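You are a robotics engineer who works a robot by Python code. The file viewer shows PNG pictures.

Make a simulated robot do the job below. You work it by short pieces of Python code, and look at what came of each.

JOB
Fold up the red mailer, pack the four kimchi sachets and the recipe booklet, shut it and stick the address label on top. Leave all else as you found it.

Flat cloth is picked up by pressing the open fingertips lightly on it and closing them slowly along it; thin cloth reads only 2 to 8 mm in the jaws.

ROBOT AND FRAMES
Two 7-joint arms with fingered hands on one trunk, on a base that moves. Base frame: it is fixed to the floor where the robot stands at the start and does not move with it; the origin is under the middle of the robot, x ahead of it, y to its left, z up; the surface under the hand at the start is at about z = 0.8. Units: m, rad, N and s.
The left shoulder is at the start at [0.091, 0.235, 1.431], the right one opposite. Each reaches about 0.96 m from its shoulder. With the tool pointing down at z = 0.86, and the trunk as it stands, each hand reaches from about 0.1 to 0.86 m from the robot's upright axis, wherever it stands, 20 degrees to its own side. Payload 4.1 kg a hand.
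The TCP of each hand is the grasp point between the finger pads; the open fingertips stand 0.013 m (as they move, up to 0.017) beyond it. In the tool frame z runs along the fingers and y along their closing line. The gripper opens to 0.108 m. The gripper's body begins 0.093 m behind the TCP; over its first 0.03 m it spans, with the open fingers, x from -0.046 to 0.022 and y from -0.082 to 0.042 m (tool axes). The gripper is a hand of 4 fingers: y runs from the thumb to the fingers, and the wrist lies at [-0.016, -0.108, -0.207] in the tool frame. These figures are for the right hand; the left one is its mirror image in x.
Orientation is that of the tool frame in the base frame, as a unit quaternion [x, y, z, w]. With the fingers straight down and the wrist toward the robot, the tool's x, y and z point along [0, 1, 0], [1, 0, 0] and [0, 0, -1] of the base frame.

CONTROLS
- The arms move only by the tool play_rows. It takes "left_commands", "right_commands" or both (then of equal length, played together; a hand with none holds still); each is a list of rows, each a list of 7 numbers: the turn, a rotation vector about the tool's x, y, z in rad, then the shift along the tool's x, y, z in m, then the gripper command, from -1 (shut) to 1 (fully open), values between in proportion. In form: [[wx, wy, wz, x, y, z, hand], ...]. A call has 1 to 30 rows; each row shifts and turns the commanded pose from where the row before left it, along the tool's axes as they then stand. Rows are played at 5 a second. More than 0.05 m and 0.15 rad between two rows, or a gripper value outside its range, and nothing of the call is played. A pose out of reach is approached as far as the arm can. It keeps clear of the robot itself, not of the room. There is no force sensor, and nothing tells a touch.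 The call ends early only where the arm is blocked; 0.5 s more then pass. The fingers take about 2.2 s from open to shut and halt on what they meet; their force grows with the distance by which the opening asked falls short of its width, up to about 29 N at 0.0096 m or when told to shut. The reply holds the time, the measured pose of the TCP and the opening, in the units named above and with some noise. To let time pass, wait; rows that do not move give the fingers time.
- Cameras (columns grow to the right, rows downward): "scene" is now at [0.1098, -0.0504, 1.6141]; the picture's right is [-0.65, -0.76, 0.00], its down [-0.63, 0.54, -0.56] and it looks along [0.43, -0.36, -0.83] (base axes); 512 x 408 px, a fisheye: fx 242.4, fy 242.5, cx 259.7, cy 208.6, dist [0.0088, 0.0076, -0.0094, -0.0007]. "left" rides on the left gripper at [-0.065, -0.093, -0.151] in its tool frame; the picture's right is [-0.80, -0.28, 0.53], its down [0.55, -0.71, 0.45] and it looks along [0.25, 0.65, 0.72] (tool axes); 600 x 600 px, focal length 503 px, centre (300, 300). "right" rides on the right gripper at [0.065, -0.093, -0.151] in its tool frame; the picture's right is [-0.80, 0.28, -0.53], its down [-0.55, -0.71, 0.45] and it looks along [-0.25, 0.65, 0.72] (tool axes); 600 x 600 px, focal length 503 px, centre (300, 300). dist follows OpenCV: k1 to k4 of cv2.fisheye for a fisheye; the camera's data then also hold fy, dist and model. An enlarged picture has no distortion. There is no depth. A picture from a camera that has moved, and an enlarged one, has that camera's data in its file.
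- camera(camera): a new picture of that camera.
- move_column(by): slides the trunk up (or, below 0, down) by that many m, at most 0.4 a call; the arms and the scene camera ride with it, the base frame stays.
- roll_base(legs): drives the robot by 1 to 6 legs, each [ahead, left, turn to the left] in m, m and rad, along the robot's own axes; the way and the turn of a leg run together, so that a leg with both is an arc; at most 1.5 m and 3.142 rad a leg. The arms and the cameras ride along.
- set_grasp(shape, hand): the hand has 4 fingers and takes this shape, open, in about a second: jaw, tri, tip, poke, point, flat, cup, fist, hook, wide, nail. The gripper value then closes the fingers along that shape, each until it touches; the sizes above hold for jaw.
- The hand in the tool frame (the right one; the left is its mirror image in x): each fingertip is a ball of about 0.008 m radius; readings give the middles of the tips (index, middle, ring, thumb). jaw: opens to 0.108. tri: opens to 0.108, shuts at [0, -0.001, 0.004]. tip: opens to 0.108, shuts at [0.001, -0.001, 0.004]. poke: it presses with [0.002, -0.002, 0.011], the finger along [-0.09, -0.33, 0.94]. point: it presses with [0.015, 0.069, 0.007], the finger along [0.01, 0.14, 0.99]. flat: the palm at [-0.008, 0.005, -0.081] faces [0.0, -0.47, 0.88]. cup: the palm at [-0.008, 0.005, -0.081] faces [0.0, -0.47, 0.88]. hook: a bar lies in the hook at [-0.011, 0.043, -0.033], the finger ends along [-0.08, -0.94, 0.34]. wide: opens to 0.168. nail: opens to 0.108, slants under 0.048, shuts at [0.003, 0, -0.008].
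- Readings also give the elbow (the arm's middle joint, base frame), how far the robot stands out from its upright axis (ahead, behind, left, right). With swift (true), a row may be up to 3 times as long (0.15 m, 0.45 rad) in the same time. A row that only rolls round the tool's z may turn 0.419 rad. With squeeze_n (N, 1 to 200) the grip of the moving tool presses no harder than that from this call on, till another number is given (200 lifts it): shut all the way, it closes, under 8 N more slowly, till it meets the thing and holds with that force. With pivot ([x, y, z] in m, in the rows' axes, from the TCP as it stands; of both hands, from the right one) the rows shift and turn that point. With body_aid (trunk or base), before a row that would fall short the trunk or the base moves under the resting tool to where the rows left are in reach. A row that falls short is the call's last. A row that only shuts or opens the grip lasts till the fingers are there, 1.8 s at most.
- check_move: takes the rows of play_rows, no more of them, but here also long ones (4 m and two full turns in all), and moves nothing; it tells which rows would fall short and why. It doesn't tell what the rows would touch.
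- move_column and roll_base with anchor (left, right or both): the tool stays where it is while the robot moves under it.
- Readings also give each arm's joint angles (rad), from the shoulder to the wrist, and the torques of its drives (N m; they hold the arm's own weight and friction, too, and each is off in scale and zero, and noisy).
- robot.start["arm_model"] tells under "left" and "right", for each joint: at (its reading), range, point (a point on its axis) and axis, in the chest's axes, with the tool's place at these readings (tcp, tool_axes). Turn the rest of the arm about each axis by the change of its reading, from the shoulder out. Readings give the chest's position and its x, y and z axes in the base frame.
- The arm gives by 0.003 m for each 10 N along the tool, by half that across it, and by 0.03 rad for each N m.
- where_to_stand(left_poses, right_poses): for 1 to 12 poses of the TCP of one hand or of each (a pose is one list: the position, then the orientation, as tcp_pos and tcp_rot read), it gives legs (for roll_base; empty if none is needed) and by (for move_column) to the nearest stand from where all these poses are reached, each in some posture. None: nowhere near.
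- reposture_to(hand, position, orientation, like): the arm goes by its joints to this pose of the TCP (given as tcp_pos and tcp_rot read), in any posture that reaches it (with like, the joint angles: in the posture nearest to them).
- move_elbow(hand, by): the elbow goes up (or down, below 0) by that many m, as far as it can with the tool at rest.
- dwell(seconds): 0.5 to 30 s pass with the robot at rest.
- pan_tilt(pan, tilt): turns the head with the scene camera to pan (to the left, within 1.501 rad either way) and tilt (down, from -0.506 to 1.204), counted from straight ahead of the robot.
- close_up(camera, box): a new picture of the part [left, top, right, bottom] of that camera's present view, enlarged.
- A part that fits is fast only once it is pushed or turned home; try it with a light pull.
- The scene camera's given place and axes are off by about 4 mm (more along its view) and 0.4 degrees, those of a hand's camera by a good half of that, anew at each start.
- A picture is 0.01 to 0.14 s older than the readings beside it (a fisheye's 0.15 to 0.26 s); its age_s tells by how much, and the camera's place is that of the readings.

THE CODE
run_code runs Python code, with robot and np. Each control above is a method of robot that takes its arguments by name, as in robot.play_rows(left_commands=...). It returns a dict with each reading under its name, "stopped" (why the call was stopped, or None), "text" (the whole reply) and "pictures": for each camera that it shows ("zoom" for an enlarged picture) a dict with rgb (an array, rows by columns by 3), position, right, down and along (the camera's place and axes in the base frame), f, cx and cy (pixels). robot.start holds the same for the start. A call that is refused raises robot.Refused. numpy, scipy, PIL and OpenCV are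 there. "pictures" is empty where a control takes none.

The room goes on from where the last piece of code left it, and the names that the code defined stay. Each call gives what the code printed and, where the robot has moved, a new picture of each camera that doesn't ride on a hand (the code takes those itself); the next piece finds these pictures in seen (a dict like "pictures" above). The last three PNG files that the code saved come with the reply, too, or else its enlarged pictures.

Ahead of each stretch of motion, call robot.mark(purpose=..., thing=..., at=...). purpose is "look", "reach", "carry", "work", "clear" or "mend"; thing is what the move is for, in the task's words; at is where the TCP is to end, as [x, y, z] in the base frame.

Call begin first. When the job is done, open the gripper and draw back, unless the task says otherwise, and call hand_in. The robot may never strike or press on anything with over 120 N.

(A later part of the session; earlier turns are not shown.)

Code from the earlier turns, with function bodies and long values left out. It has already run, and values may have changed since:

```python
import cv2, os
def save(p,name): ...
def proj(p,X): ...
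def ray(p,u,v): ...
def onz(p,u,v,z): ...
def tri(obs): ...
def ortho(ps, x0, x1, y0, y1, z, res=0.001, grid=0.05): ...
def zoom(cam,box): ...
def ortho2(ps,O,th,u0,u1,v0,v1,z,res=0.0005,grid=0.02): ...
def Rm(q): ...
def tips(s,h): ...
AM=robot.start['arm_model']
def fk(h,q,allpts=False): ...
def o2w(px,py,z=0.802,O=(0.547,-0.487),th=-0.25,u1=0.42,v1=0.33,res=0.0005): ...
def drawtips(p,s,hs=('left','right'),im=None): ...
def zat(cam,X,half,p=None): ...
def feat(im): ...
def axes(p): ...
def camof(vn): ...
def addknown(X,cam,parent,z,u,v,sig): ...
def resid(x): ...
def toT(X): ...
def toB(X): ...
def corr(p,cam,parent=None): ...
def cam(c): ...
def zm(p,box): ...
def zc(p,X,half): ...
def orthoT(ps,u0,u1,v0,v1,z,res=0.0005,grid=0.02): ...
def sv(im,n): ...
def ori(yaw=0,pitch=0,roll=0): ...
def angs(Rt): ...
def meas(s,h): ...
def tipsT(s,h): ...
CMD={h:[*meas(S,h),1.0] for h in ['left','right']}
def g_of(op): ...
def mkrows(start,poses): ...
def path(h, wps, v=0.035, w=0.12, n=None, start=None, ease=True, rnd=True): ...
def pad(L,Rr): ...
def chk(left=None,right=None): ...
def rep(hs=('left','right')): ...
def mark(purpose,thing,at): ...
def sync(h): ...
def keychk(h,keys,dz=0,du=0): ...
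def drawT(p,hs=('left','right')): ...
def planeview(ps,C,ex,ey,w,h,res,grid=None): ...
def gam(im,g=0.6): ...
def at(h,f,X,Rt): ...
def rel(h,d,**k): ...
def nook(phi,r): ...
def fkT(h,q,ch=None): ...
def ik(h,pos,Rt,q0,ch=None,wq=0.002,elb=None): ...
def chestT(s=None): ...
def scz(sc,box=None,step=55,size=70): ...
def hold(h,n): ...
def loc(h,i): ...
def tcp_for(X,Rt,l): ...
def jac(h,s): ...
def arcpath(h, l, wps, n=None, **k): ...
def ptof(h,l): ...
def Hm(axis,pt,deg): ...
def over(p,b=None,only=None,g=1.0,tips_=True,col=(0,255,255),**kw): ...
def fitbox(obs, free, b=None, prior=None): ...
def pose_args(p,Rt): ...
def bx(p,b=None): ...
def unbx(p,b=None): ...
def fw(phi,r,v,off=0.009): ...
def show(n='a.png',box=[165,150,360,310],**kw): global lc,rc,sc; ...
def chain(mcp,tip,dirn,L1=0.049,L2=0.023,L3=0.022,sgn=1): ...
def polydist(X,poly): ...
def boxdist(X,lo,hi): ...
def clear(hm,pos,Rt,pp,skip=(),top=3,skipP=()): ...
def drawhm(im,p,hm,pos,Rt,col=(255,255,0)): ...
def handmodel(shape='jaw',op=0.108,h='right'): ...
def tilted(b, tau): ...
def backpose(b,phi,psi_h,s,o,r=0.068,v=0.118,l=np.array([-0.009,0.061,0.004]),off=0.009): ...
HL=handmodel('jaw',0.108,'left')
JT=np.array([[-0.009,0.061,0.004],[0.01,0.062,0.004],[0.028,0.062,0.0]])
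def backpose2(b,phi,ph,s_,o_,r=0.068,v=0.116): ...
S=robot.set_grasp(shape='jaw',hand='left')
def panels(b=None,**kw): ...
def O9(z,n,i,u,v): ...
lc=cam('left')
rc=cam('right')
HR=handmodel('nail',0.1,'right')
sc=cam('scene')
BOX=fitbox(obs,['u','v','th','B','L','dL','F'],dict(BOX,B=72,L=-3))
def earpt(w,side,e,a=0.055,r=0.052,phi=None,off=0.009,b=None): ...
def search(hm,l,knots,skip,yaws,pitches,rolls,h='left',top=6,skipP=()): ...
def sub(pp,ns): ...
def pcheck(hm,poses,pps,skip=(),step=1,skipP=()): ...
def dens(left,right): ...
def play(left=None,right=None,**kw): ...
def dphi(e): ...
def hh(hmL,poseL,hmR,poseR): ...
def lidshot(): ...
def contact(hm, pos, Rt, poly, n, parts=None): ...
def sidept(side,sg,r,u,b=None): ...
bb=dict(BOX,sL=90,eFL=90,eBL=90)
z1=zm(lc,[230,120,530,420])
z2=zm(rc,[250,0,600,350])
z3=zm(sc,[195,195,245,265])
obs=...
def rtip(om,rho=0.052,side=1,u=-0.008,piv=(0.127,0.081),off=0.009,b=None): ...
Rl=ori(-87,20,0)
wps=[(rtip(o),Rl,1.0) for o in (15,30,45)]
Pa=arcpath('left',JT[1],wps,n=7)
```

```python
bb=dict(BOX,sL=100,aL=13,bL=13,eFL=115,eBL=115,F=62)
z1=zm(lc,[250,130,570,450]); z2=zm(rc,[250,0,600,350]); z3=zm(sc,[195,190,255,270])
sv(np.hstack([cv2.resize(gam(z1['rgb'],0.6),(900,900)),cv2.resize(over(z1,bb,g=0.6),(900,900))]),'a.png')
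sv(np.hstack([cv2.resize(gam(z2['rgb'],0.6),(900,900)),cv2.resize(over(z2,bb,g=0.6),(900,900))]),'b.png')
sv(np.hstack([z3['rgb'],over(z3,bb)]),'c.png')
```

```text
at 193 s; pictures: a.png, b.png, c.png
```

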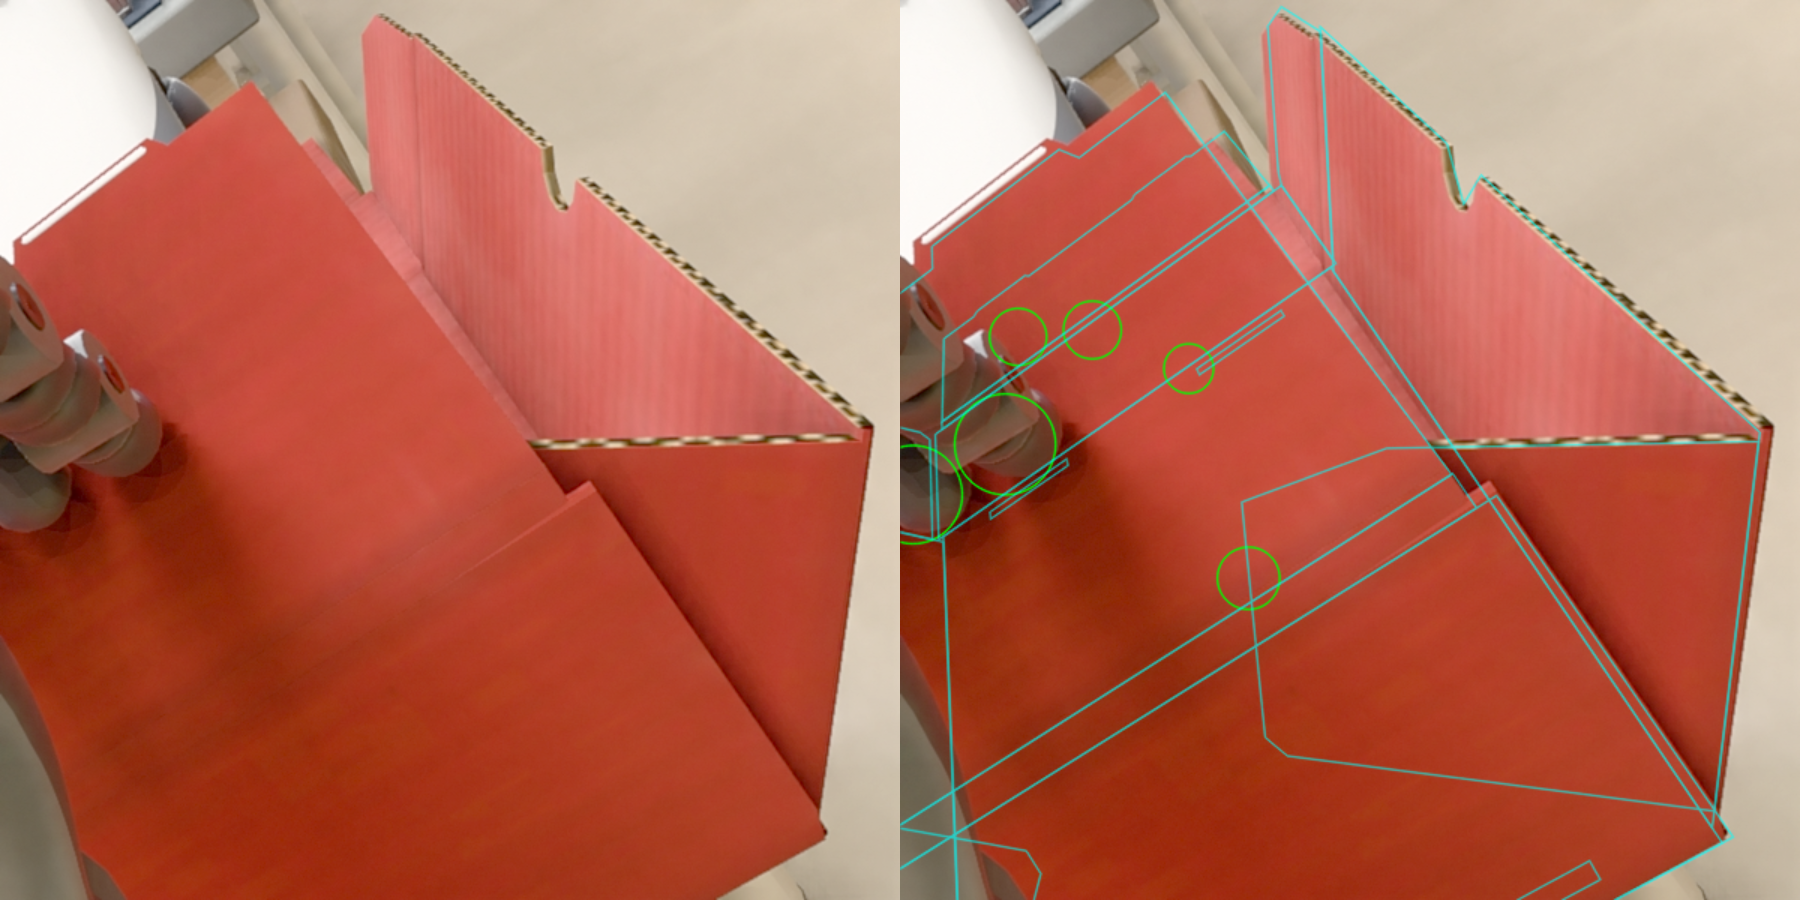

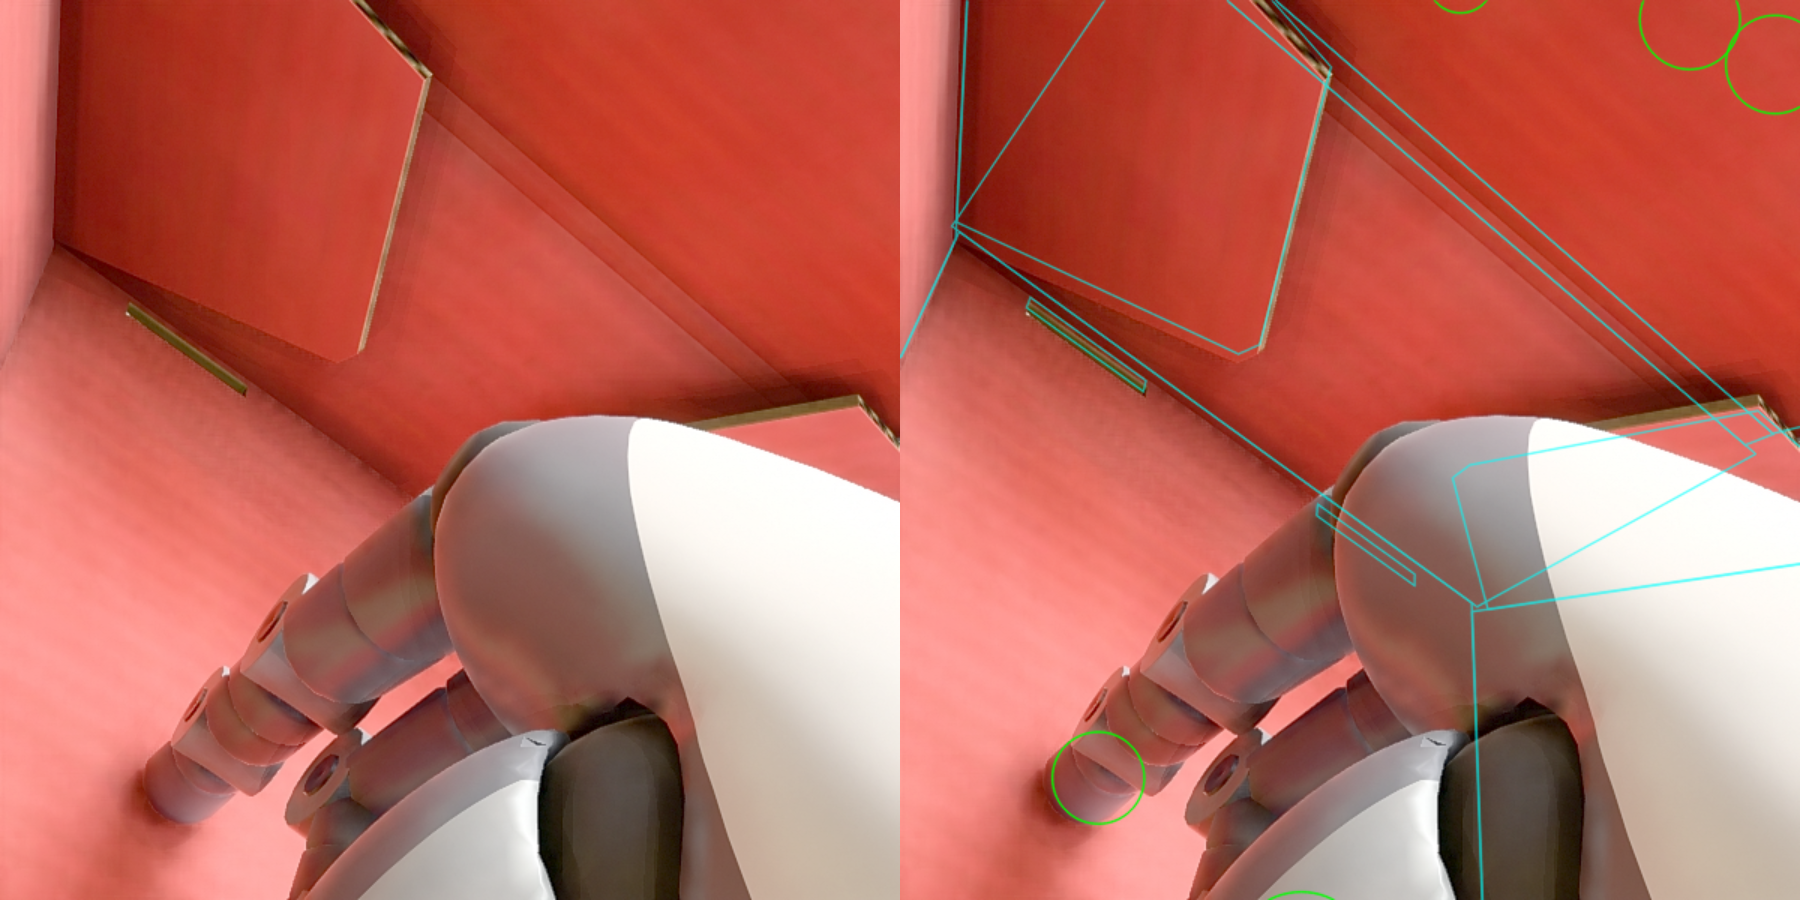

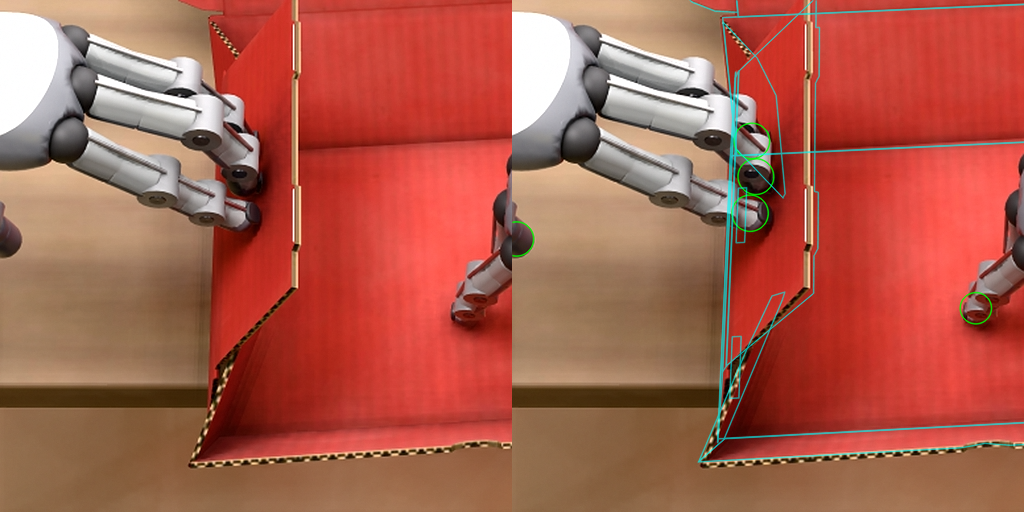

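```python
BOX.update(sL=101,aL=10.5,bL=10.5,eFL=115,eBL=114,F=61.5)
wps=[(rtip(34,0.068,piv=(0.1135,0.0815)),Rl,1.0),(rtip(45,0.069,piv=(0.116,0.0818)),Rl,1.0),(rtip(62,0.067,piv=(0.119,0.082)),Rl,1.0)]
Pa=arcpath('left',JT[1],wps,n=8)
pr=meas(S,'right')
print([hh(HL,p,HR,pr) for p in Pa])
play(left=Pa)
show('a.png',sL=97,aL=27,bL=27,eFL=110,eBL=110)
sv(zm(sc,[185,190,265,270])['rgb'],'b.png')
```

```text
[97, 95, 92, 88, 80, 74, 69, 66]
left tcp [-149.   131.8  103.9] err [-0.2 -0.6 -0.1] ang [-87.   20.5   0.1] rerr 0.009 open 0.1048 jaw
   tips [[-154.0, 73.4, 121.1], [-135.9, 70.4, 123.4], [-119.4, 74.9, 125.6], [-144.9, 188.4, 80.1]]
   q [0.408, 1.007, -0.866, 1.819, -1.19, 0.752, 1.854] elbow [-0.37  0.54  0.3 ]
   tau [13.55, 10.29, 8.52, 4.37, 0.67, -0.03, -0.02]
t 197.4 chest [-0.589  0.004  0.494]
at 199 s; pictures: scene, a.png, b.png
```

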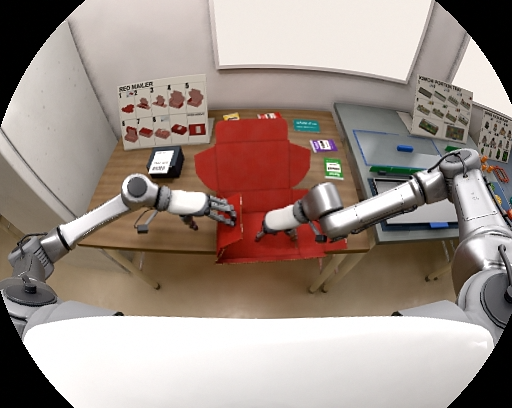

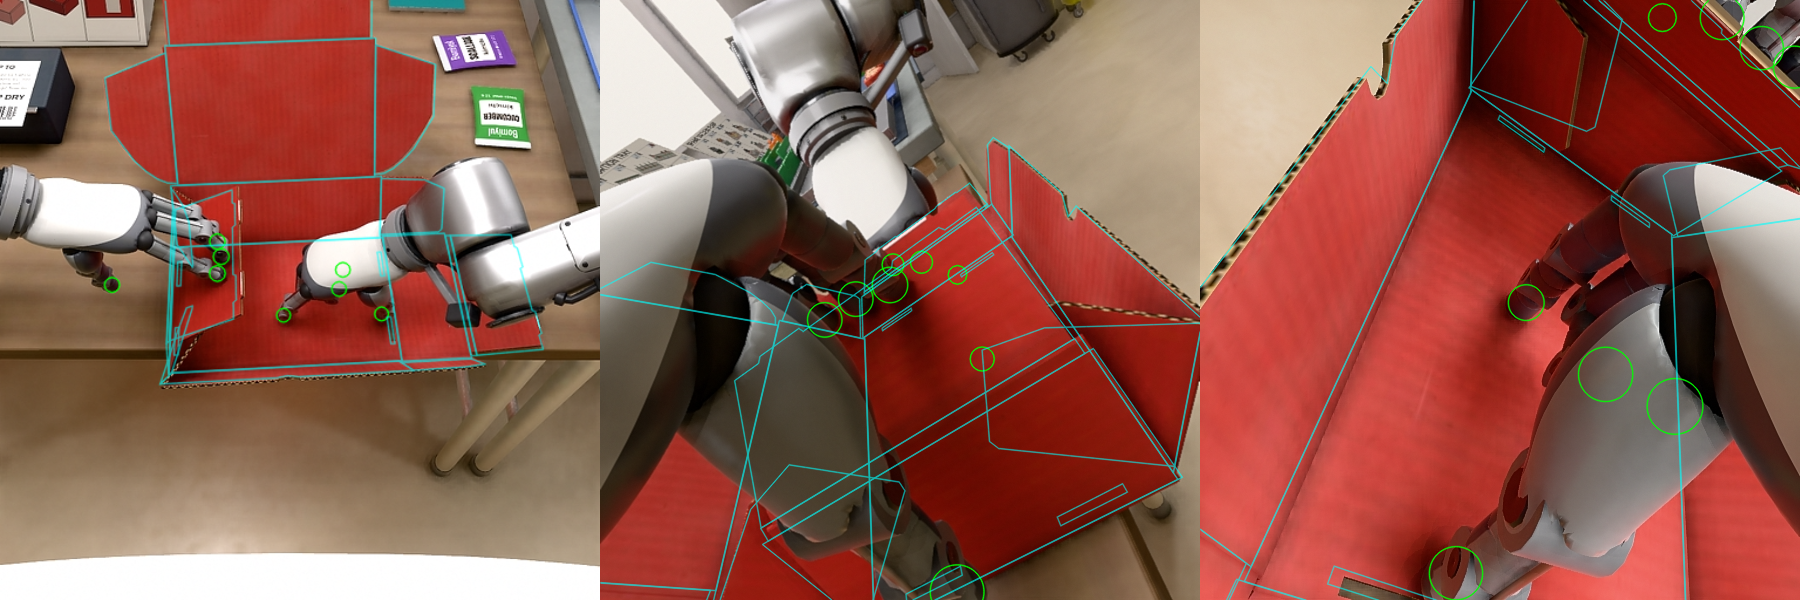

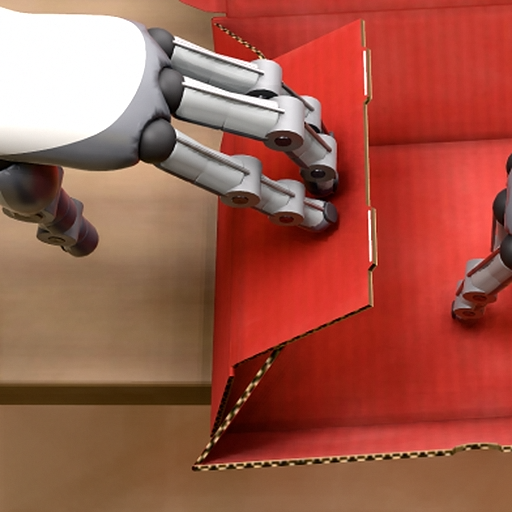

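```python
bb=dict(BOX,sL=101,aL=24,bL=24,eFL=128,eBL=122,F=57,B=55)
z1=zm(lc,[280,150,600,500]); z2=zm(rc,[250,0,600,350]); z3=zm(sc,[195,190,265,270])
sv(np.hstack([cv2.resize(gam(z1['rgb'],0.6),(900,900)),cv2.resize(over(z1,bb,g=0.6),(900,900))]),'a.png')
sv(np.hstack([cv2.resize(gam(z2['rgb'],0.6),(900,900)),cv2.resize(over(z2,bb,g=0.6),(900,900))]),'b.png')
sv(np.hstack([cv2.resize(z3['rgb'],(900,900)),cv2.resize(over(z3,bb),(900,900))]),'c.png')
```

```text
at 201 s; pictures: a.png, b.png, c.png
```

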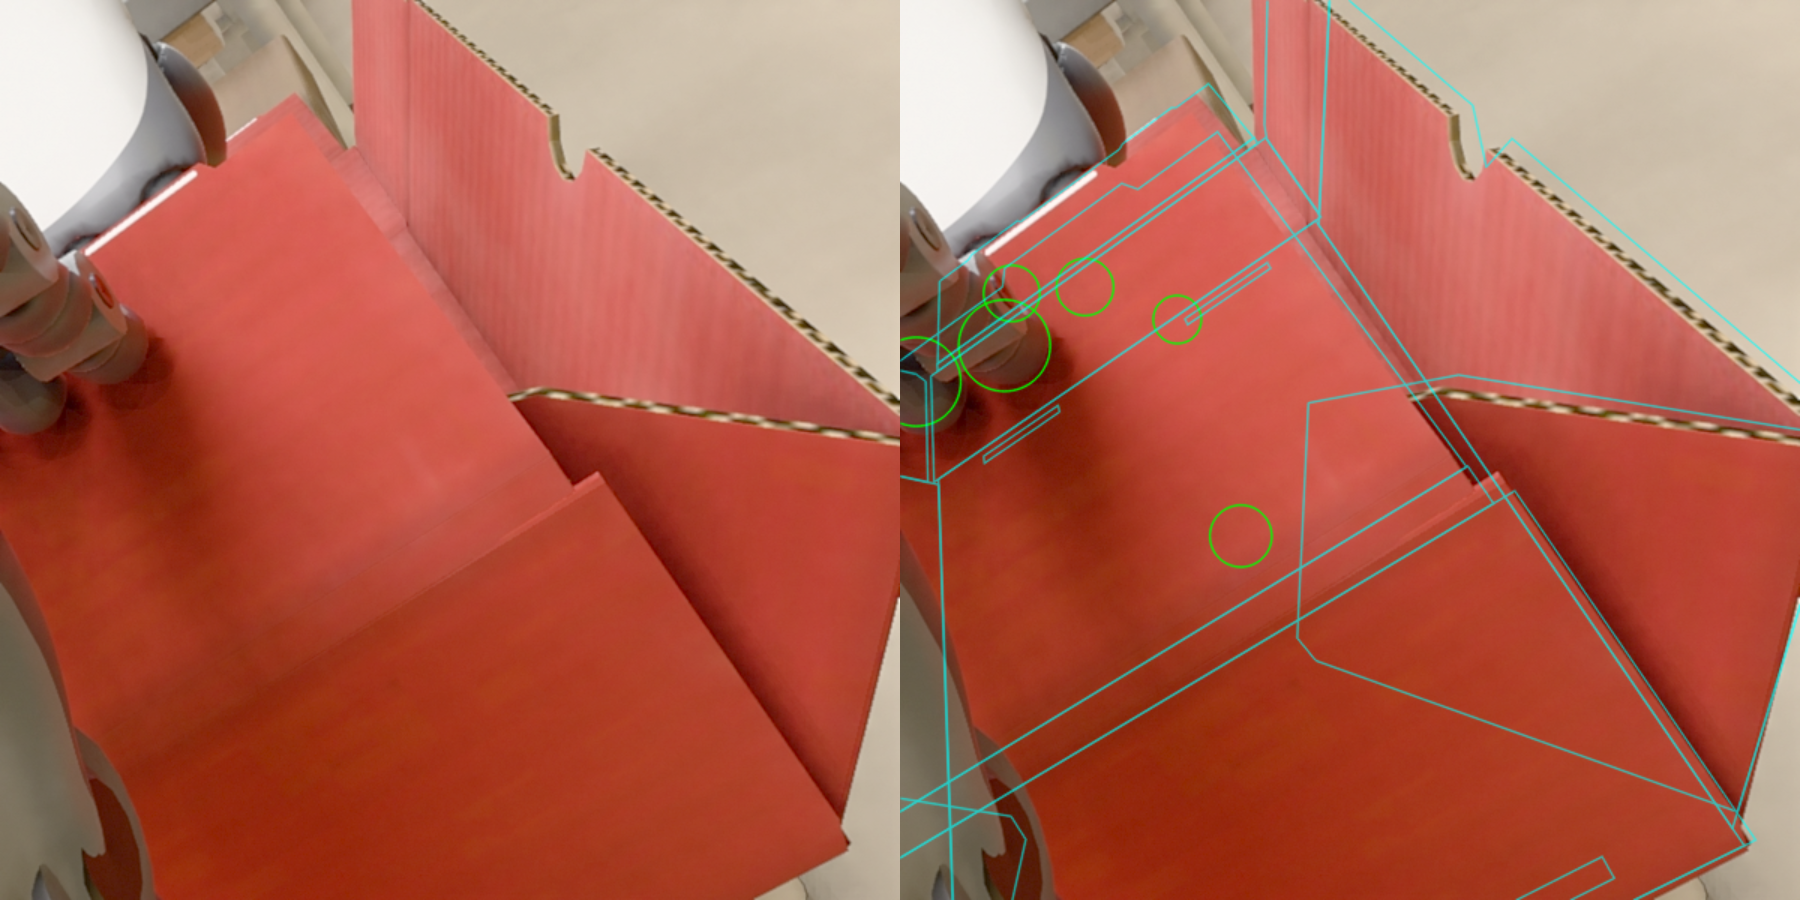

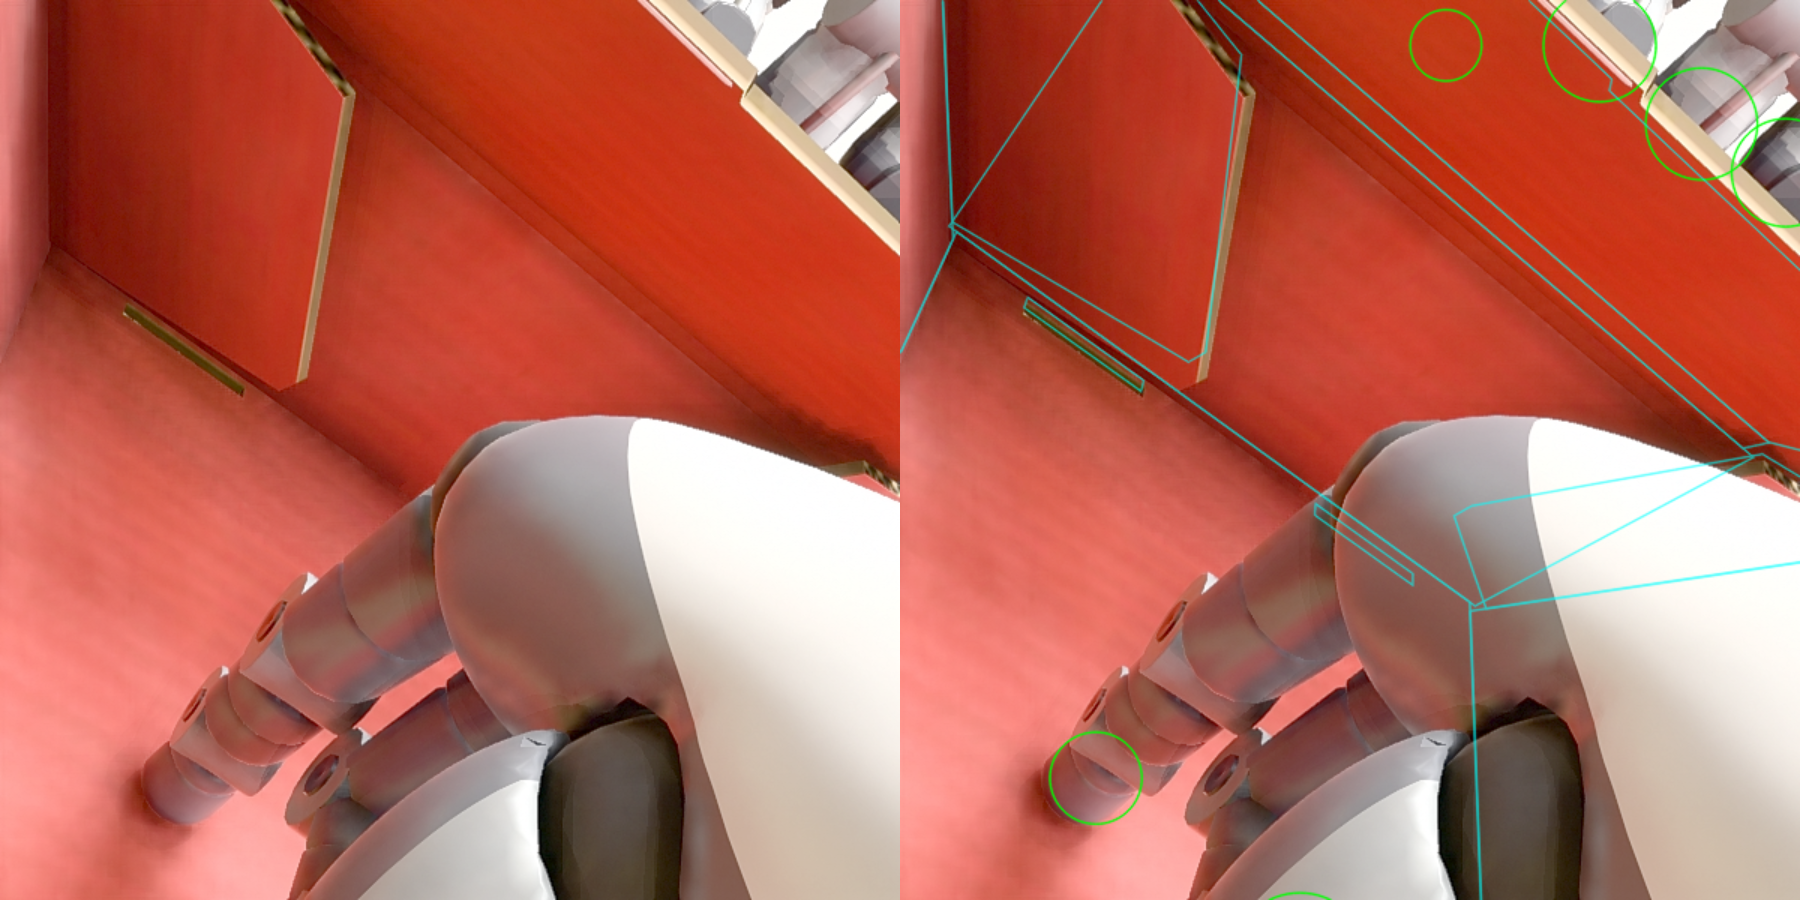

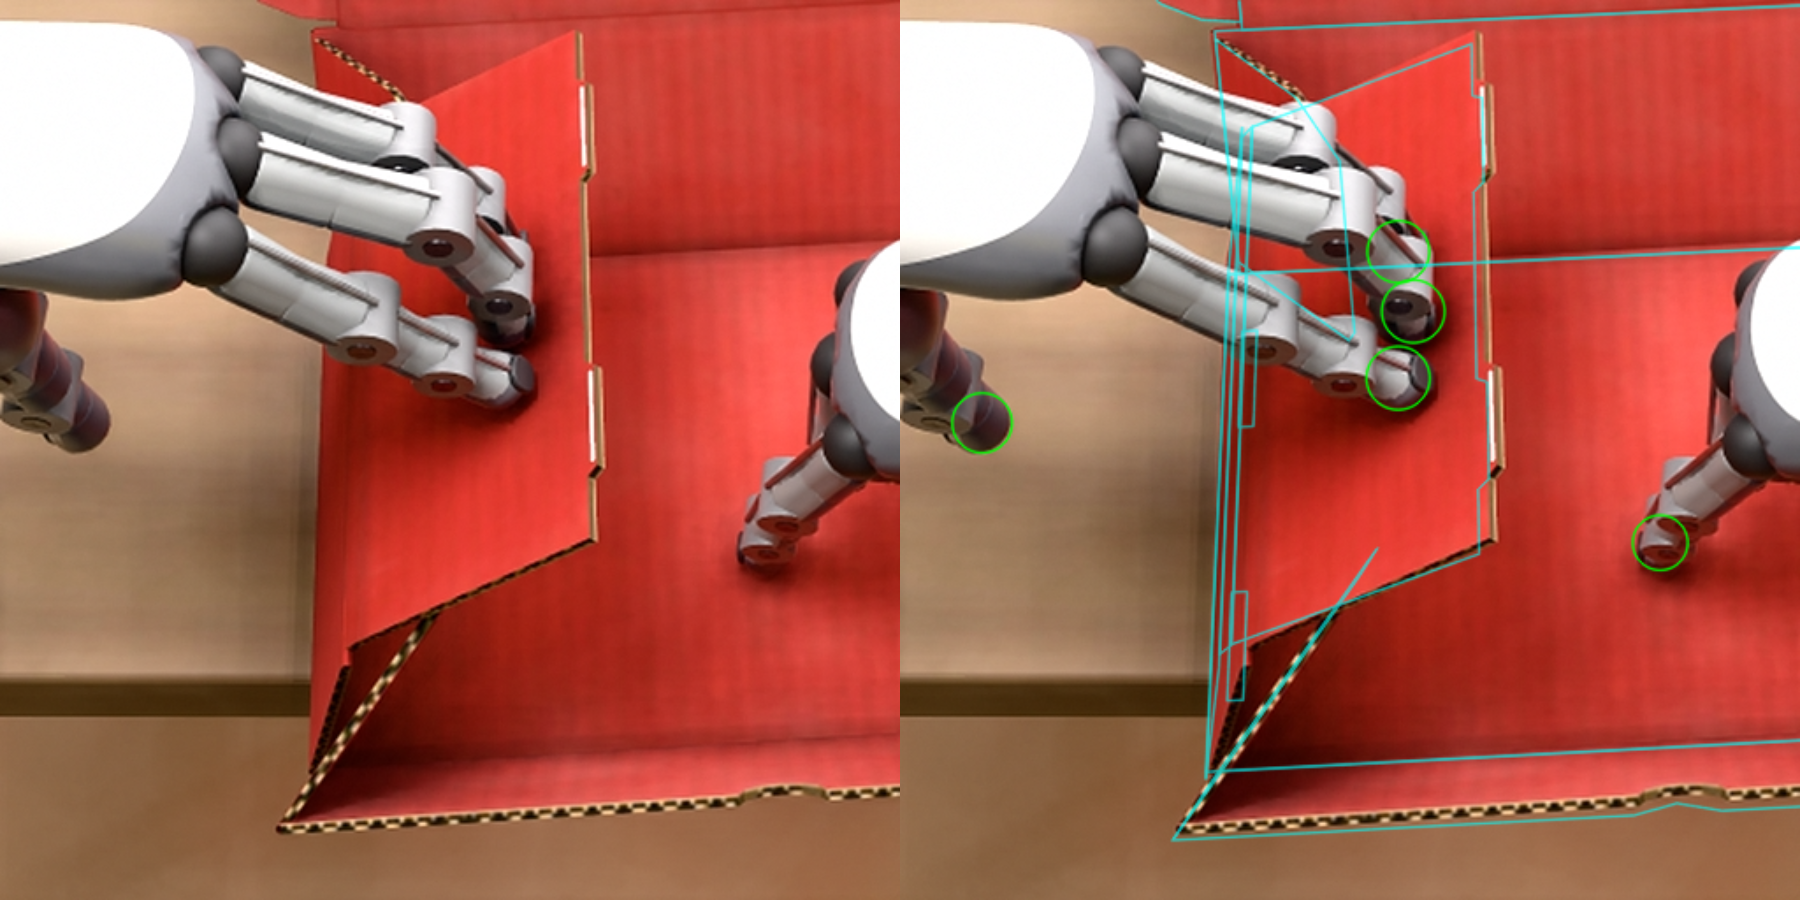

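```python
k1=z1['rgb'].shape[1]/900; k3=z3['rgb'].shape[1]/900; print(z1['rgb'].shape,z3['rgb'].shape)
k1y=z1['rgb'].shape[0]/900; k3y=z3['rgb'].shape[0]/900
obs=[(z1,'sL',1,598*k1,472*k1y),(z1,'sL',0,848*k1,846*k1y),(z1,'bL',1,253*k1,130*k1y),(z3,'bL',1,596*k3,540*k3y),(z3,'bL',10,579*k3,32*k3y),(z3,'sL',1,346*k3,667*k3y),
 (z1,'eFL',4,540*k1,392*k1y),(z2,'eFL',3,350/1.5,94/1.5),(z2,'eFL',2,304/1.5,380/1.5),(z3,'F',1,280*k3,829*k3y),(z3,'B',1,314*k3,32*k3y),(z2,'eBL',3,866/1.5,463/1.5)]
b2=fitbox(obs,['sL','aL','bL','eFL','eBL','F','B','u','v'],bb)
def st(b):
    pp=panels(b); 
    for n in ('eFL','eBL','aL','bL'): print(n,(unbx(pp[n],b)*1000).round(0).tolist()[:6])
    for n in ('eFL','eBL'):
        E=np.concatenate([np.linspace(a,c,30) for a,c in zip(pp[n],np.roll(pp[n],-1,0))])
        print(n,'dist to inner',polydist(E,pp['bL']).min().round(4),'outer',polydist(E,pp['sL']).min().round(4))
st(b2)
```

```text
(600, 600, 3) (512, 512, 3)
{'sL': 105.9, 'aL': 33.3, 'bL': 3.1, 'eFL': 130.3, 'eBL': 123.0, 'F': 58.8, 'B': 56.4, 'u': -0.122, 'v': 0.0095} res mm [1.9 1.  6.9 1.4 1.6 1.8 1.5 1.5 0.9 2.2 1.5 0.7]
eFL [[-83.0, 125.0, 4.0], [-35.0, 78.0, 33.0], [-35.0, 76.0, 38.0], [-62.0, 76.0, 84.0], [-85.0, 92.0, 84.0], [-121.0, 126.0, 67.0]]
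eBL [[83.0, 126.0, 4.0], [32.0, 86.0, 38.0], [32.0, 84.0, 43.0], [61.0, 84.0, 88.0], [85.0, 97.0, 86.0], [124.0, 126.0, 65.0]]
aL [[-79.0, 108.0, 76.0], [-79.0, 103.0, 80.0], [80.0, 103.0, 80.0], [80.0, 108.0, 76.0]]
bL [[-79.0, 103.0, 80.0], [-76.0, 43.0, 127.0], [-59.0, 43.0, 127.0], [-57.0, 40.0, 129.0], [-30.0, 40.0, 129.0], [-28.0, 43.0, 127.0]]
eFL dist to inner 0.0058 outer 0.0023
eBL dist to inner 0.0006 outer 0.0025
at 201 s; pictures: none, as the robot has not moved
```

```python
BOX.update(sL=106,aL=18,bL=18,eFL=130,eBL=123,F=59,B=56,u=-0.123)
wps=[(rtip(72,0.056,piv=(0.118,0.079)),Rl,1.0)]
Pa=arcpath('left',JT[1],wps,n=5)
play(left=Pa)
bb=dict(BOX,sL=99,aL=31,bL=31,eFL=125,eBL=120)
show('a.png',b=bb)
z2=zm(rc,[250,0,600,350]); z3=zm(sc,[195,190,265,270])
sv(np.hstack([cv2.resize(gam(z2['rgb'],0.6),(900,900)),cv2.resize(over(z2,bb,g=0.6),(900,900))]),'b.png')
sv(np.hstack([cv2.resize(z3['rgb'],(900,900)),cv2.resize(over(z3,bb),(900,900))]),'c.png')
```

```text
left tcp [-146.9  135.2   90.4] err [ 0.9 -0.6  3. ] ang [-87.   20.6   0.1] rerr 0.011 open 0.1048 jaw
   tips [[-151.9, 76.8, 107.7], [-134.1, 75.4, 108.5], [-117.3, 78.4, 112.2], [-142.7, 191.8, 66.5]]
   q [0.389, 0.986, -0.864, 1.782, -1.178, 0.757, 1.803] elbow [-0.38  0.54  0.29]
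   tau [12.91, 11.33, 7.5, 3.72, 0.26, 0.15, -0.01]
t 204.3 chest [-0.59   0.004  0.494]
at 206 s; pictures: scene, a.png, b.png, c.png
```

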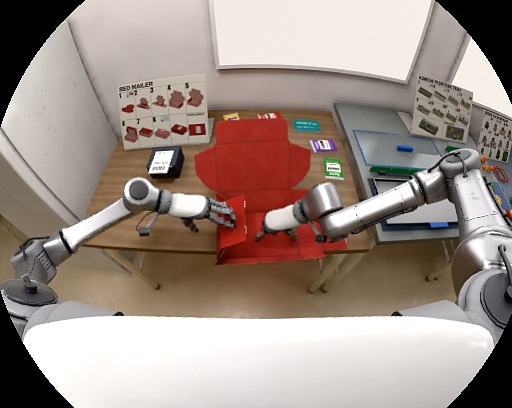

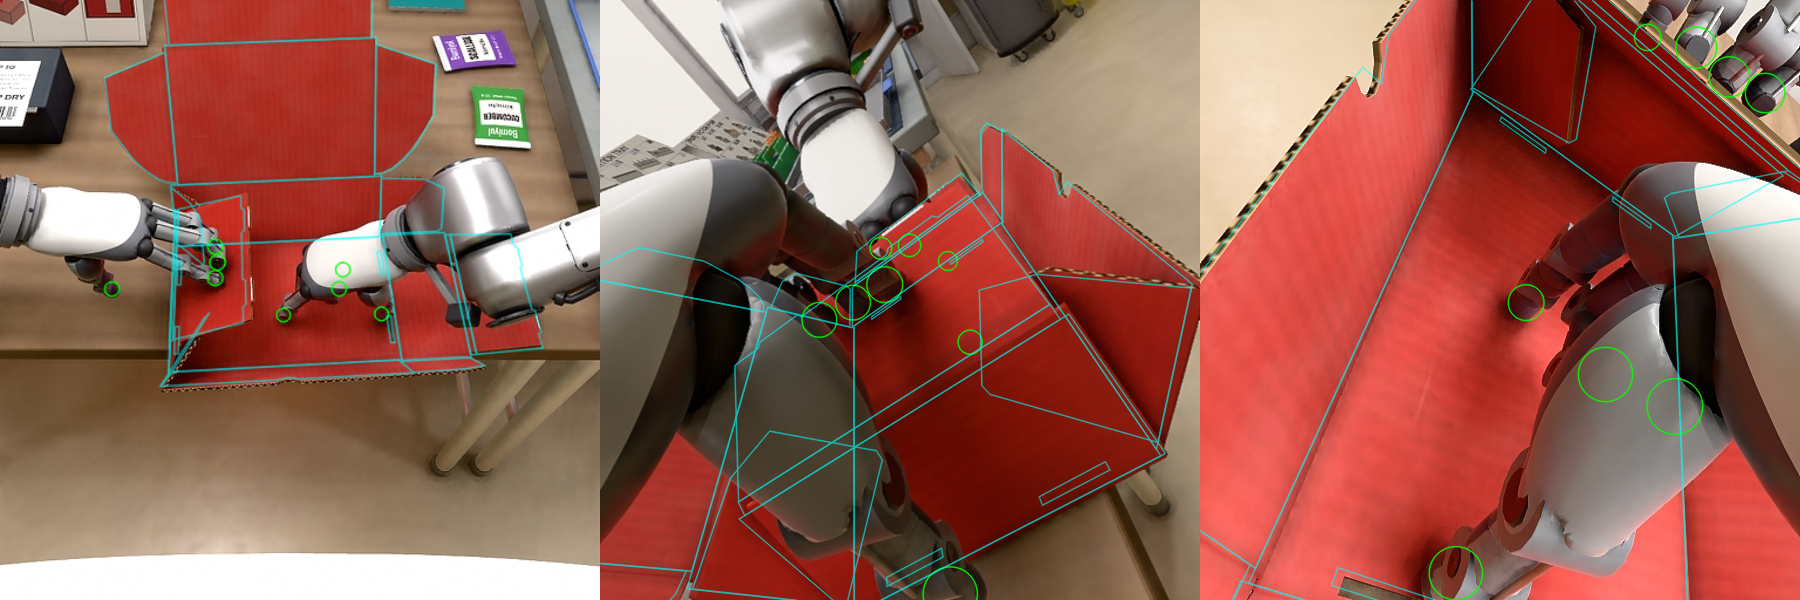

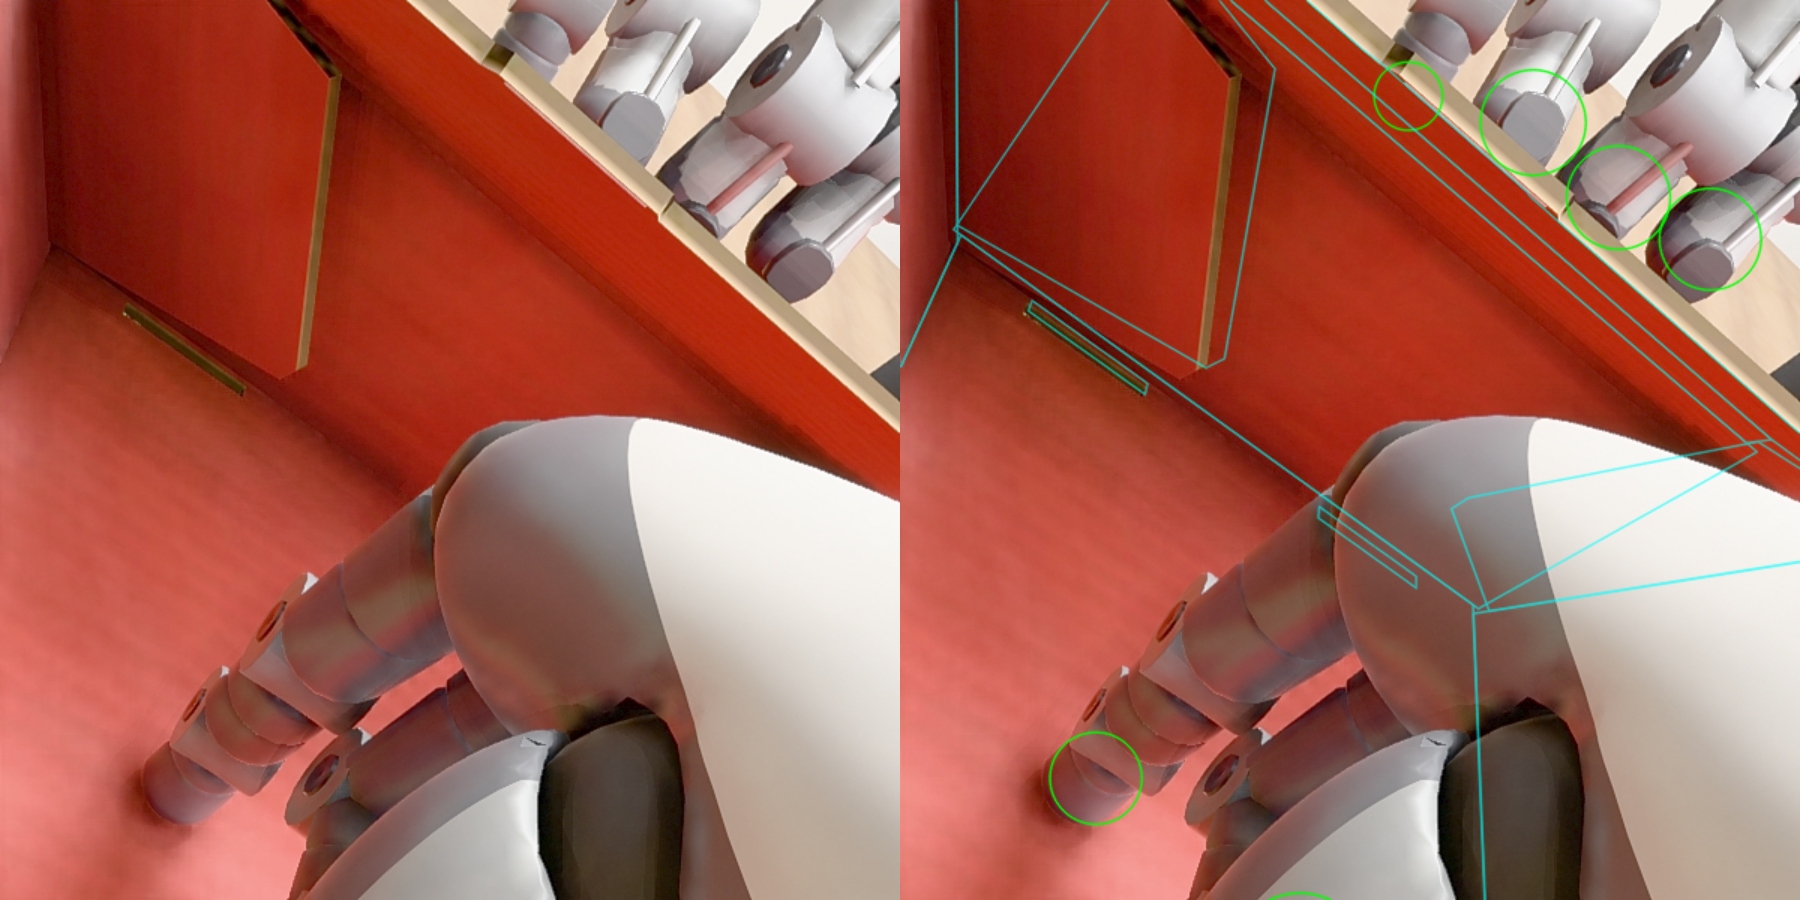

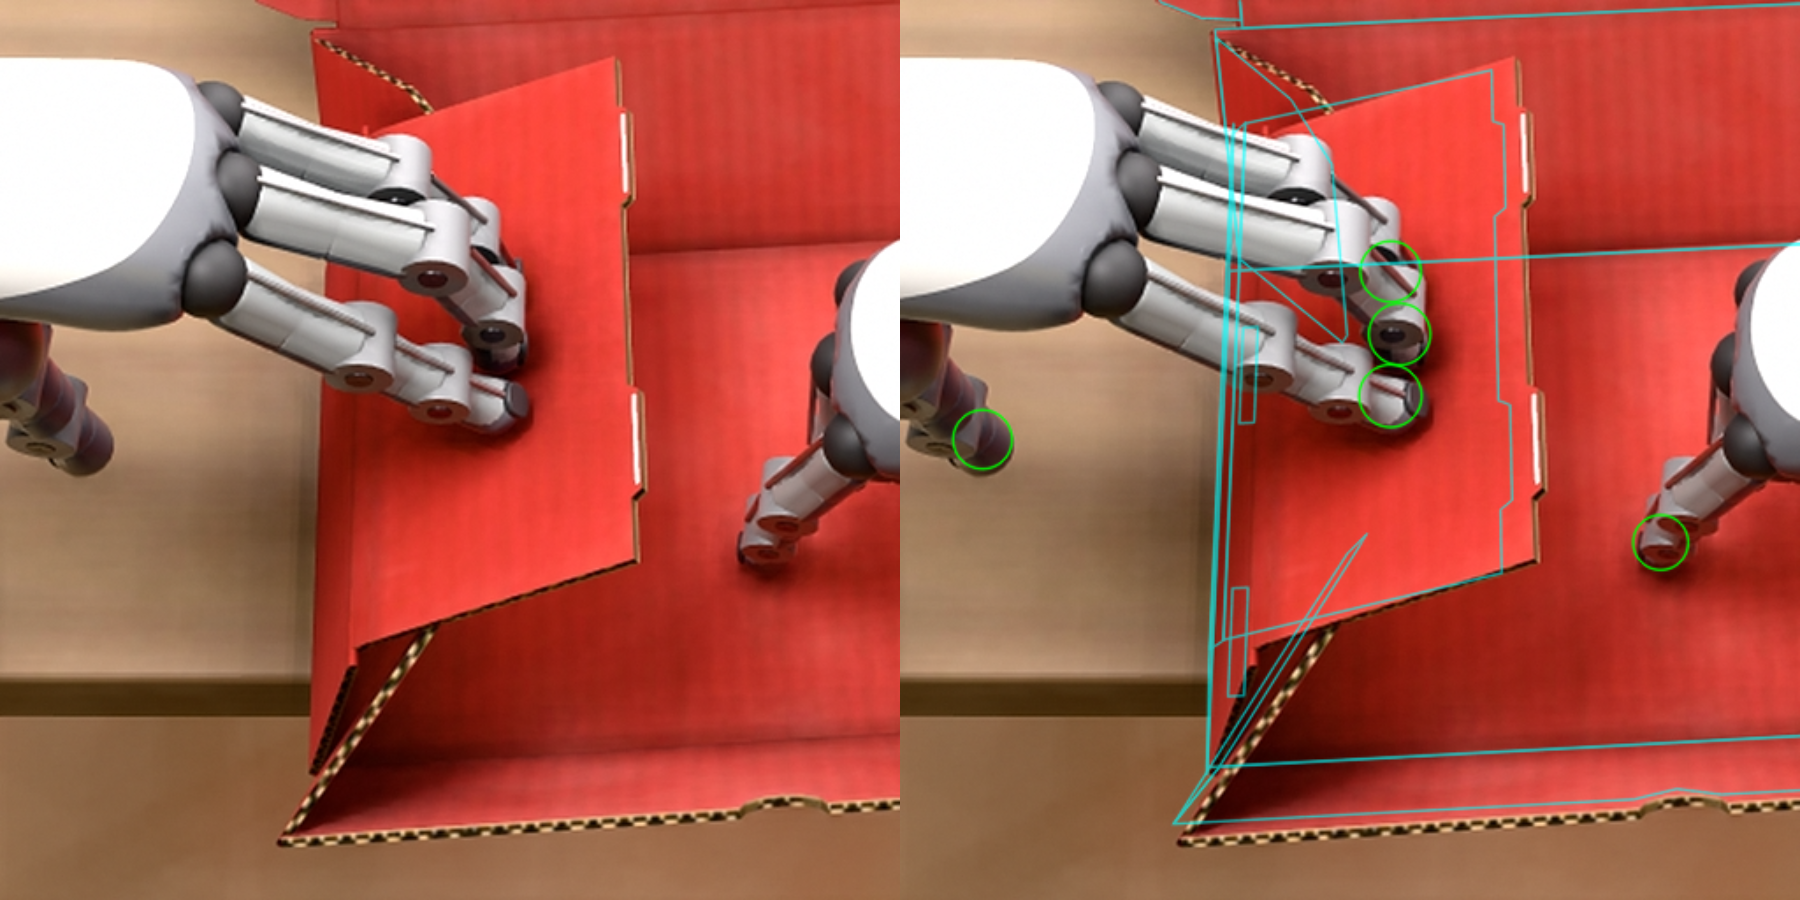

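```python
k3=512/900
obs=[(z3,'bL',1,637*k3,561*k3),(z3,'bL',10,617*k3,58*k3),(z3,'sL',1,355*k3,665*k3),
 (z2,'eFL',3,335/1.5,76/1.5),(z2,'eFL',2,302/1.5,368/1.5),(z3,'F',1,280*k3,843*k3),(z3,'B',1,314*k3,32*k3),(z3,'eBL',4,412*k3,88*k3),(z2,'bL',4,665/1.5,205/1.5)]
b2=fitbox(obs,['sL','bL','eFL','eBL','F','B'],dict(BOX,aL=25,bL=25))
BOX.update({k:b2[k] for k in ['sL','bL','aL','eFL','eBL','F','B']})
IR=loc('right',0); print('index',IR,'thumb',loc('right',3))
def wallpt(w,phi,r,v,off=0.009,b=None):
    sg=1 if w=='B' else -1; ph=np.radians(phi)
    return bx([sg*(0.081+r*np.cos(ph)+off*np.sin(ph)),v,0.001+r*np.sin(ph)-off*np.cos(ph)],b)
IRn=np.array([0.001,0.0615,0.004])
kn=[(wallpt('F',f,0.066,0.03),panels(F=f,eFL=e,sL=s,aL=a,bL=a)) for f,e,s,a in ((56,130,106,25),(72,125,101,30),(90,92,92,37))]
res=search(HR,IRn,kn,skip=('i2',),yaws=range(20,91,10),pitches=range(0,61,10),rolls=(0,15,30,45),h='right',top=40)
for r_ in res: print(r_)
```

```text
{'sL': 107.4, 'bL': 22.7, 'eFL': 130.3, 'eBL': 127.6, 'F': 57.0, 'B': 55.1} res mm [0.7 1.2 0.3 1.5 1.2 2.5 1.4 0.6 1.5]
index [-0.0008  0.0544  0.0052] thumb [-0.007  -0.0576  0.0013]
((12.1, 'i1', 'F'), (20, 60, 0))
((11.6, 'i1', 'F'), (20, 60, 15))
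((11.6, 'i1', 'F'), (20, 60, 45))
((11.4, 'i1', 'F'), (20, 60, 30))
((10.8, 'i1', 'F'), (30, 60, 0))
((10.1, 'i1', 'F'), (30, 60, 15))
((9.7, 'i1', 'F'), (30, 60, 30))
((9.6, 'i1', 'F'), (30, 60, 45))
((9.5, 'i1', 'F'), (20, 50, 0))
((9.0, 'i1', 'F'), (40, 60, 0))
((8.8, 'i1', 'F'), (20, 50, 15))
((8.4, 'i1', 'F'), (20, 50, 30))
((8.4, 'i1', 'F'), (20, 50, 45))
((8.3, 'i1', 'F'), (30, 50, 0))
((8.1, 'i1', 'F'), (40, 60, 15))
((7.5, 'i1', 'F'), (40, 60, 30))
((7.3, 'i1', 'F'), (40, 60, 45))
((7.2, 'i1', 'F'), (30, 50, 15))
((7.0, 'i1', 'F'), (20, 40, 0))
((6.8, 'i1', 'F'), (50, 60, 0))
((6.6, 'i1', 'F'), (40, 50, 0))
((6.4, 'i1', 'F'), (30, 50, 30))
((6.1, 'i1', 'F'), (30, 50, 45))
((5.9, 'i1', 'F'), (20, 40, 15))
((5.9, 'i1', 'F'), (30, 40, 0))
((5.7, 'i1', 'F'), (50, 60, 15))
((5.2, 'i1', 'F'), (20, 40, 30))
((5.0, 'i1', 'F'), (20, 40, 45))
((5.0, 'i1', 'F'), (40, 50, 15))
((5.0, 'i1', 'F'), (50, 60, 30))
((4.7, 'i1', 'F'), (50, 60, 45))
((4.4, 'i1', 'F'), (20, 30, 0))
((4.4, 'i1', 'F'), (50, 50, 0))
((4.3, 'i1', 'F'), (40, 40, 0))
((4.2, 'i1', 'F'), (30, 40, 15))
((4.0, 'i1', 'F'), (40, 50, 30))
((3.6, 'i1', 'F'), (40, 50, 45))
((3.5, 'i1', 'F'), (30, 30, 0))
((3.1, 'i1', 'F'), (20, 30, 15))
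((3.1, 'i1', 'F'), (60, 60, 15))
at 206 s; pictures: none, as the robot has not moved
```

```python
Rf=ori(50,35,20); vF=0.025
p0=CMD['right']
i0=ptof('right',IRn)
w1=i0+[-0.005,0,0.07]; w2=bx([-0.10,0.005,0.125]); w3=bx([-0.15,0.015,0.10]); w4=wallpt('F',57,0.066,vF,off=0.022)
Ra=ori(82,3,0); Rb=ori(65,18,10); Rc=ori(53,32,18)
A=arcpath('right',IRn,[(w1,Ra,1),(w2,Rb,1),(w3,Rc,1),(w4,Rf,1)],n=14)
pcheck(HR,A,panels())
pl=meas(S,'left'); print([hh(HL,pl,HR,p) for p in A])
fs=[57,66,75,84,91]
B_=arcpath('right',IRn,[(wallpt('F',f,0.066,vF),Rf,1) for f in fs],n=10,start=A[-1])
print([hh(HL,pl,HR,p) for p in B_])
print(clear(HR,B_[-1][0],Rf,panels(F=90,eFL=92,sL=92,aL=37,bL=37),skip=('i2',)))
chk(right=A+B_)
q=S['right_joint angles']
for p in (A+B_)[::3]:
    q,e,el=ik('right',p[0],p[1],q); print(q.round(2),round(e,4),el.round(2))
print(AM['right']['range'])
```

```text
[(-3.6, 'i2', 'base'), (15.3, 't2', 'base'), (23.8, 'i0', 'bL'), (22.3, 'i1', 'bL'), (22.0, 'i1', 'bL'), (6.5, 't2', 'F'), (16.4, 't2', 'F'), (33.9, 't2', 'F'), (36.9, 'i2', 'F'), (32.1, 'i2', 'F'), (33.0, 'i2', 'F'), (12.1, 'i2', 'F'), (10.3, 'i1', 'F'), (10.2, 'i1', 'F')]
[69, 61, 53, 53, 59, 67, 79, 90, 99, 110, 122, 119, 120, 121]
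[120, 115, 109, 103, 97, 91, 86, 80, 76, 74]
[(5.0, 'i1', 'F'), (38.1, 'i1', 'bL'), (47.4, 'palm', 'eFR')]
every row is in reach
right fingertips at the last pose, as now bent (base frame): [[0.342, -0.411, 0.866], [0.285, -0.468, 0.874], [0.289, -0.488, 0.873], [0.258, -0.453, 0.805]]
[ 1.11  0.84 -1.91  2.02  0.6  -0.34  0.42] 0.0 [-0.2  -0.44  0.4 ]
[ 1.02  0.97 -1.76  2.23  0.49 -0.45  0.57] 0.0 [-0.24 -0.48  0.4 ]
[ 0.57  1.05 -1.47  2.4   0.16 -0.5   0.78] 0.0 [-0.35 -0.53  0.33]
[-0.03  0.89 -1.17  2.35 -0.16 -0.37  0.79] 0.0 [-0.52 -0.51  0.23]
[-0.28  0.66 -1.    2.1  -0.23 -0.12  0.7 ] 0.0 [-0.62 -0.44  0.19]
[-0.27  0.65 -1.    2.08 -0.22 -0.12  0.7 ] 0.0 [-0.61 -0.44  0.18]
[-0.23  0.66 -1.    2.1  -0.2  -0.15  0.72] 0.0 [-0.59 -0.44  0.18]
[-0.18  0.66 -1.    2.11 -0.17 -0.18  0.74] 0.0 [-0.58 -0.45  0.18]
[[-1.15192, 2.96706], [-0.40143, 2.56563], [-2.56563, 2.56563], [0.03491, 2.51327], [-2.86234, 2.86234], [-2.00713, 2.00713], [-3.00197, 3.00197]]
at 208 s; pictures: scene
```

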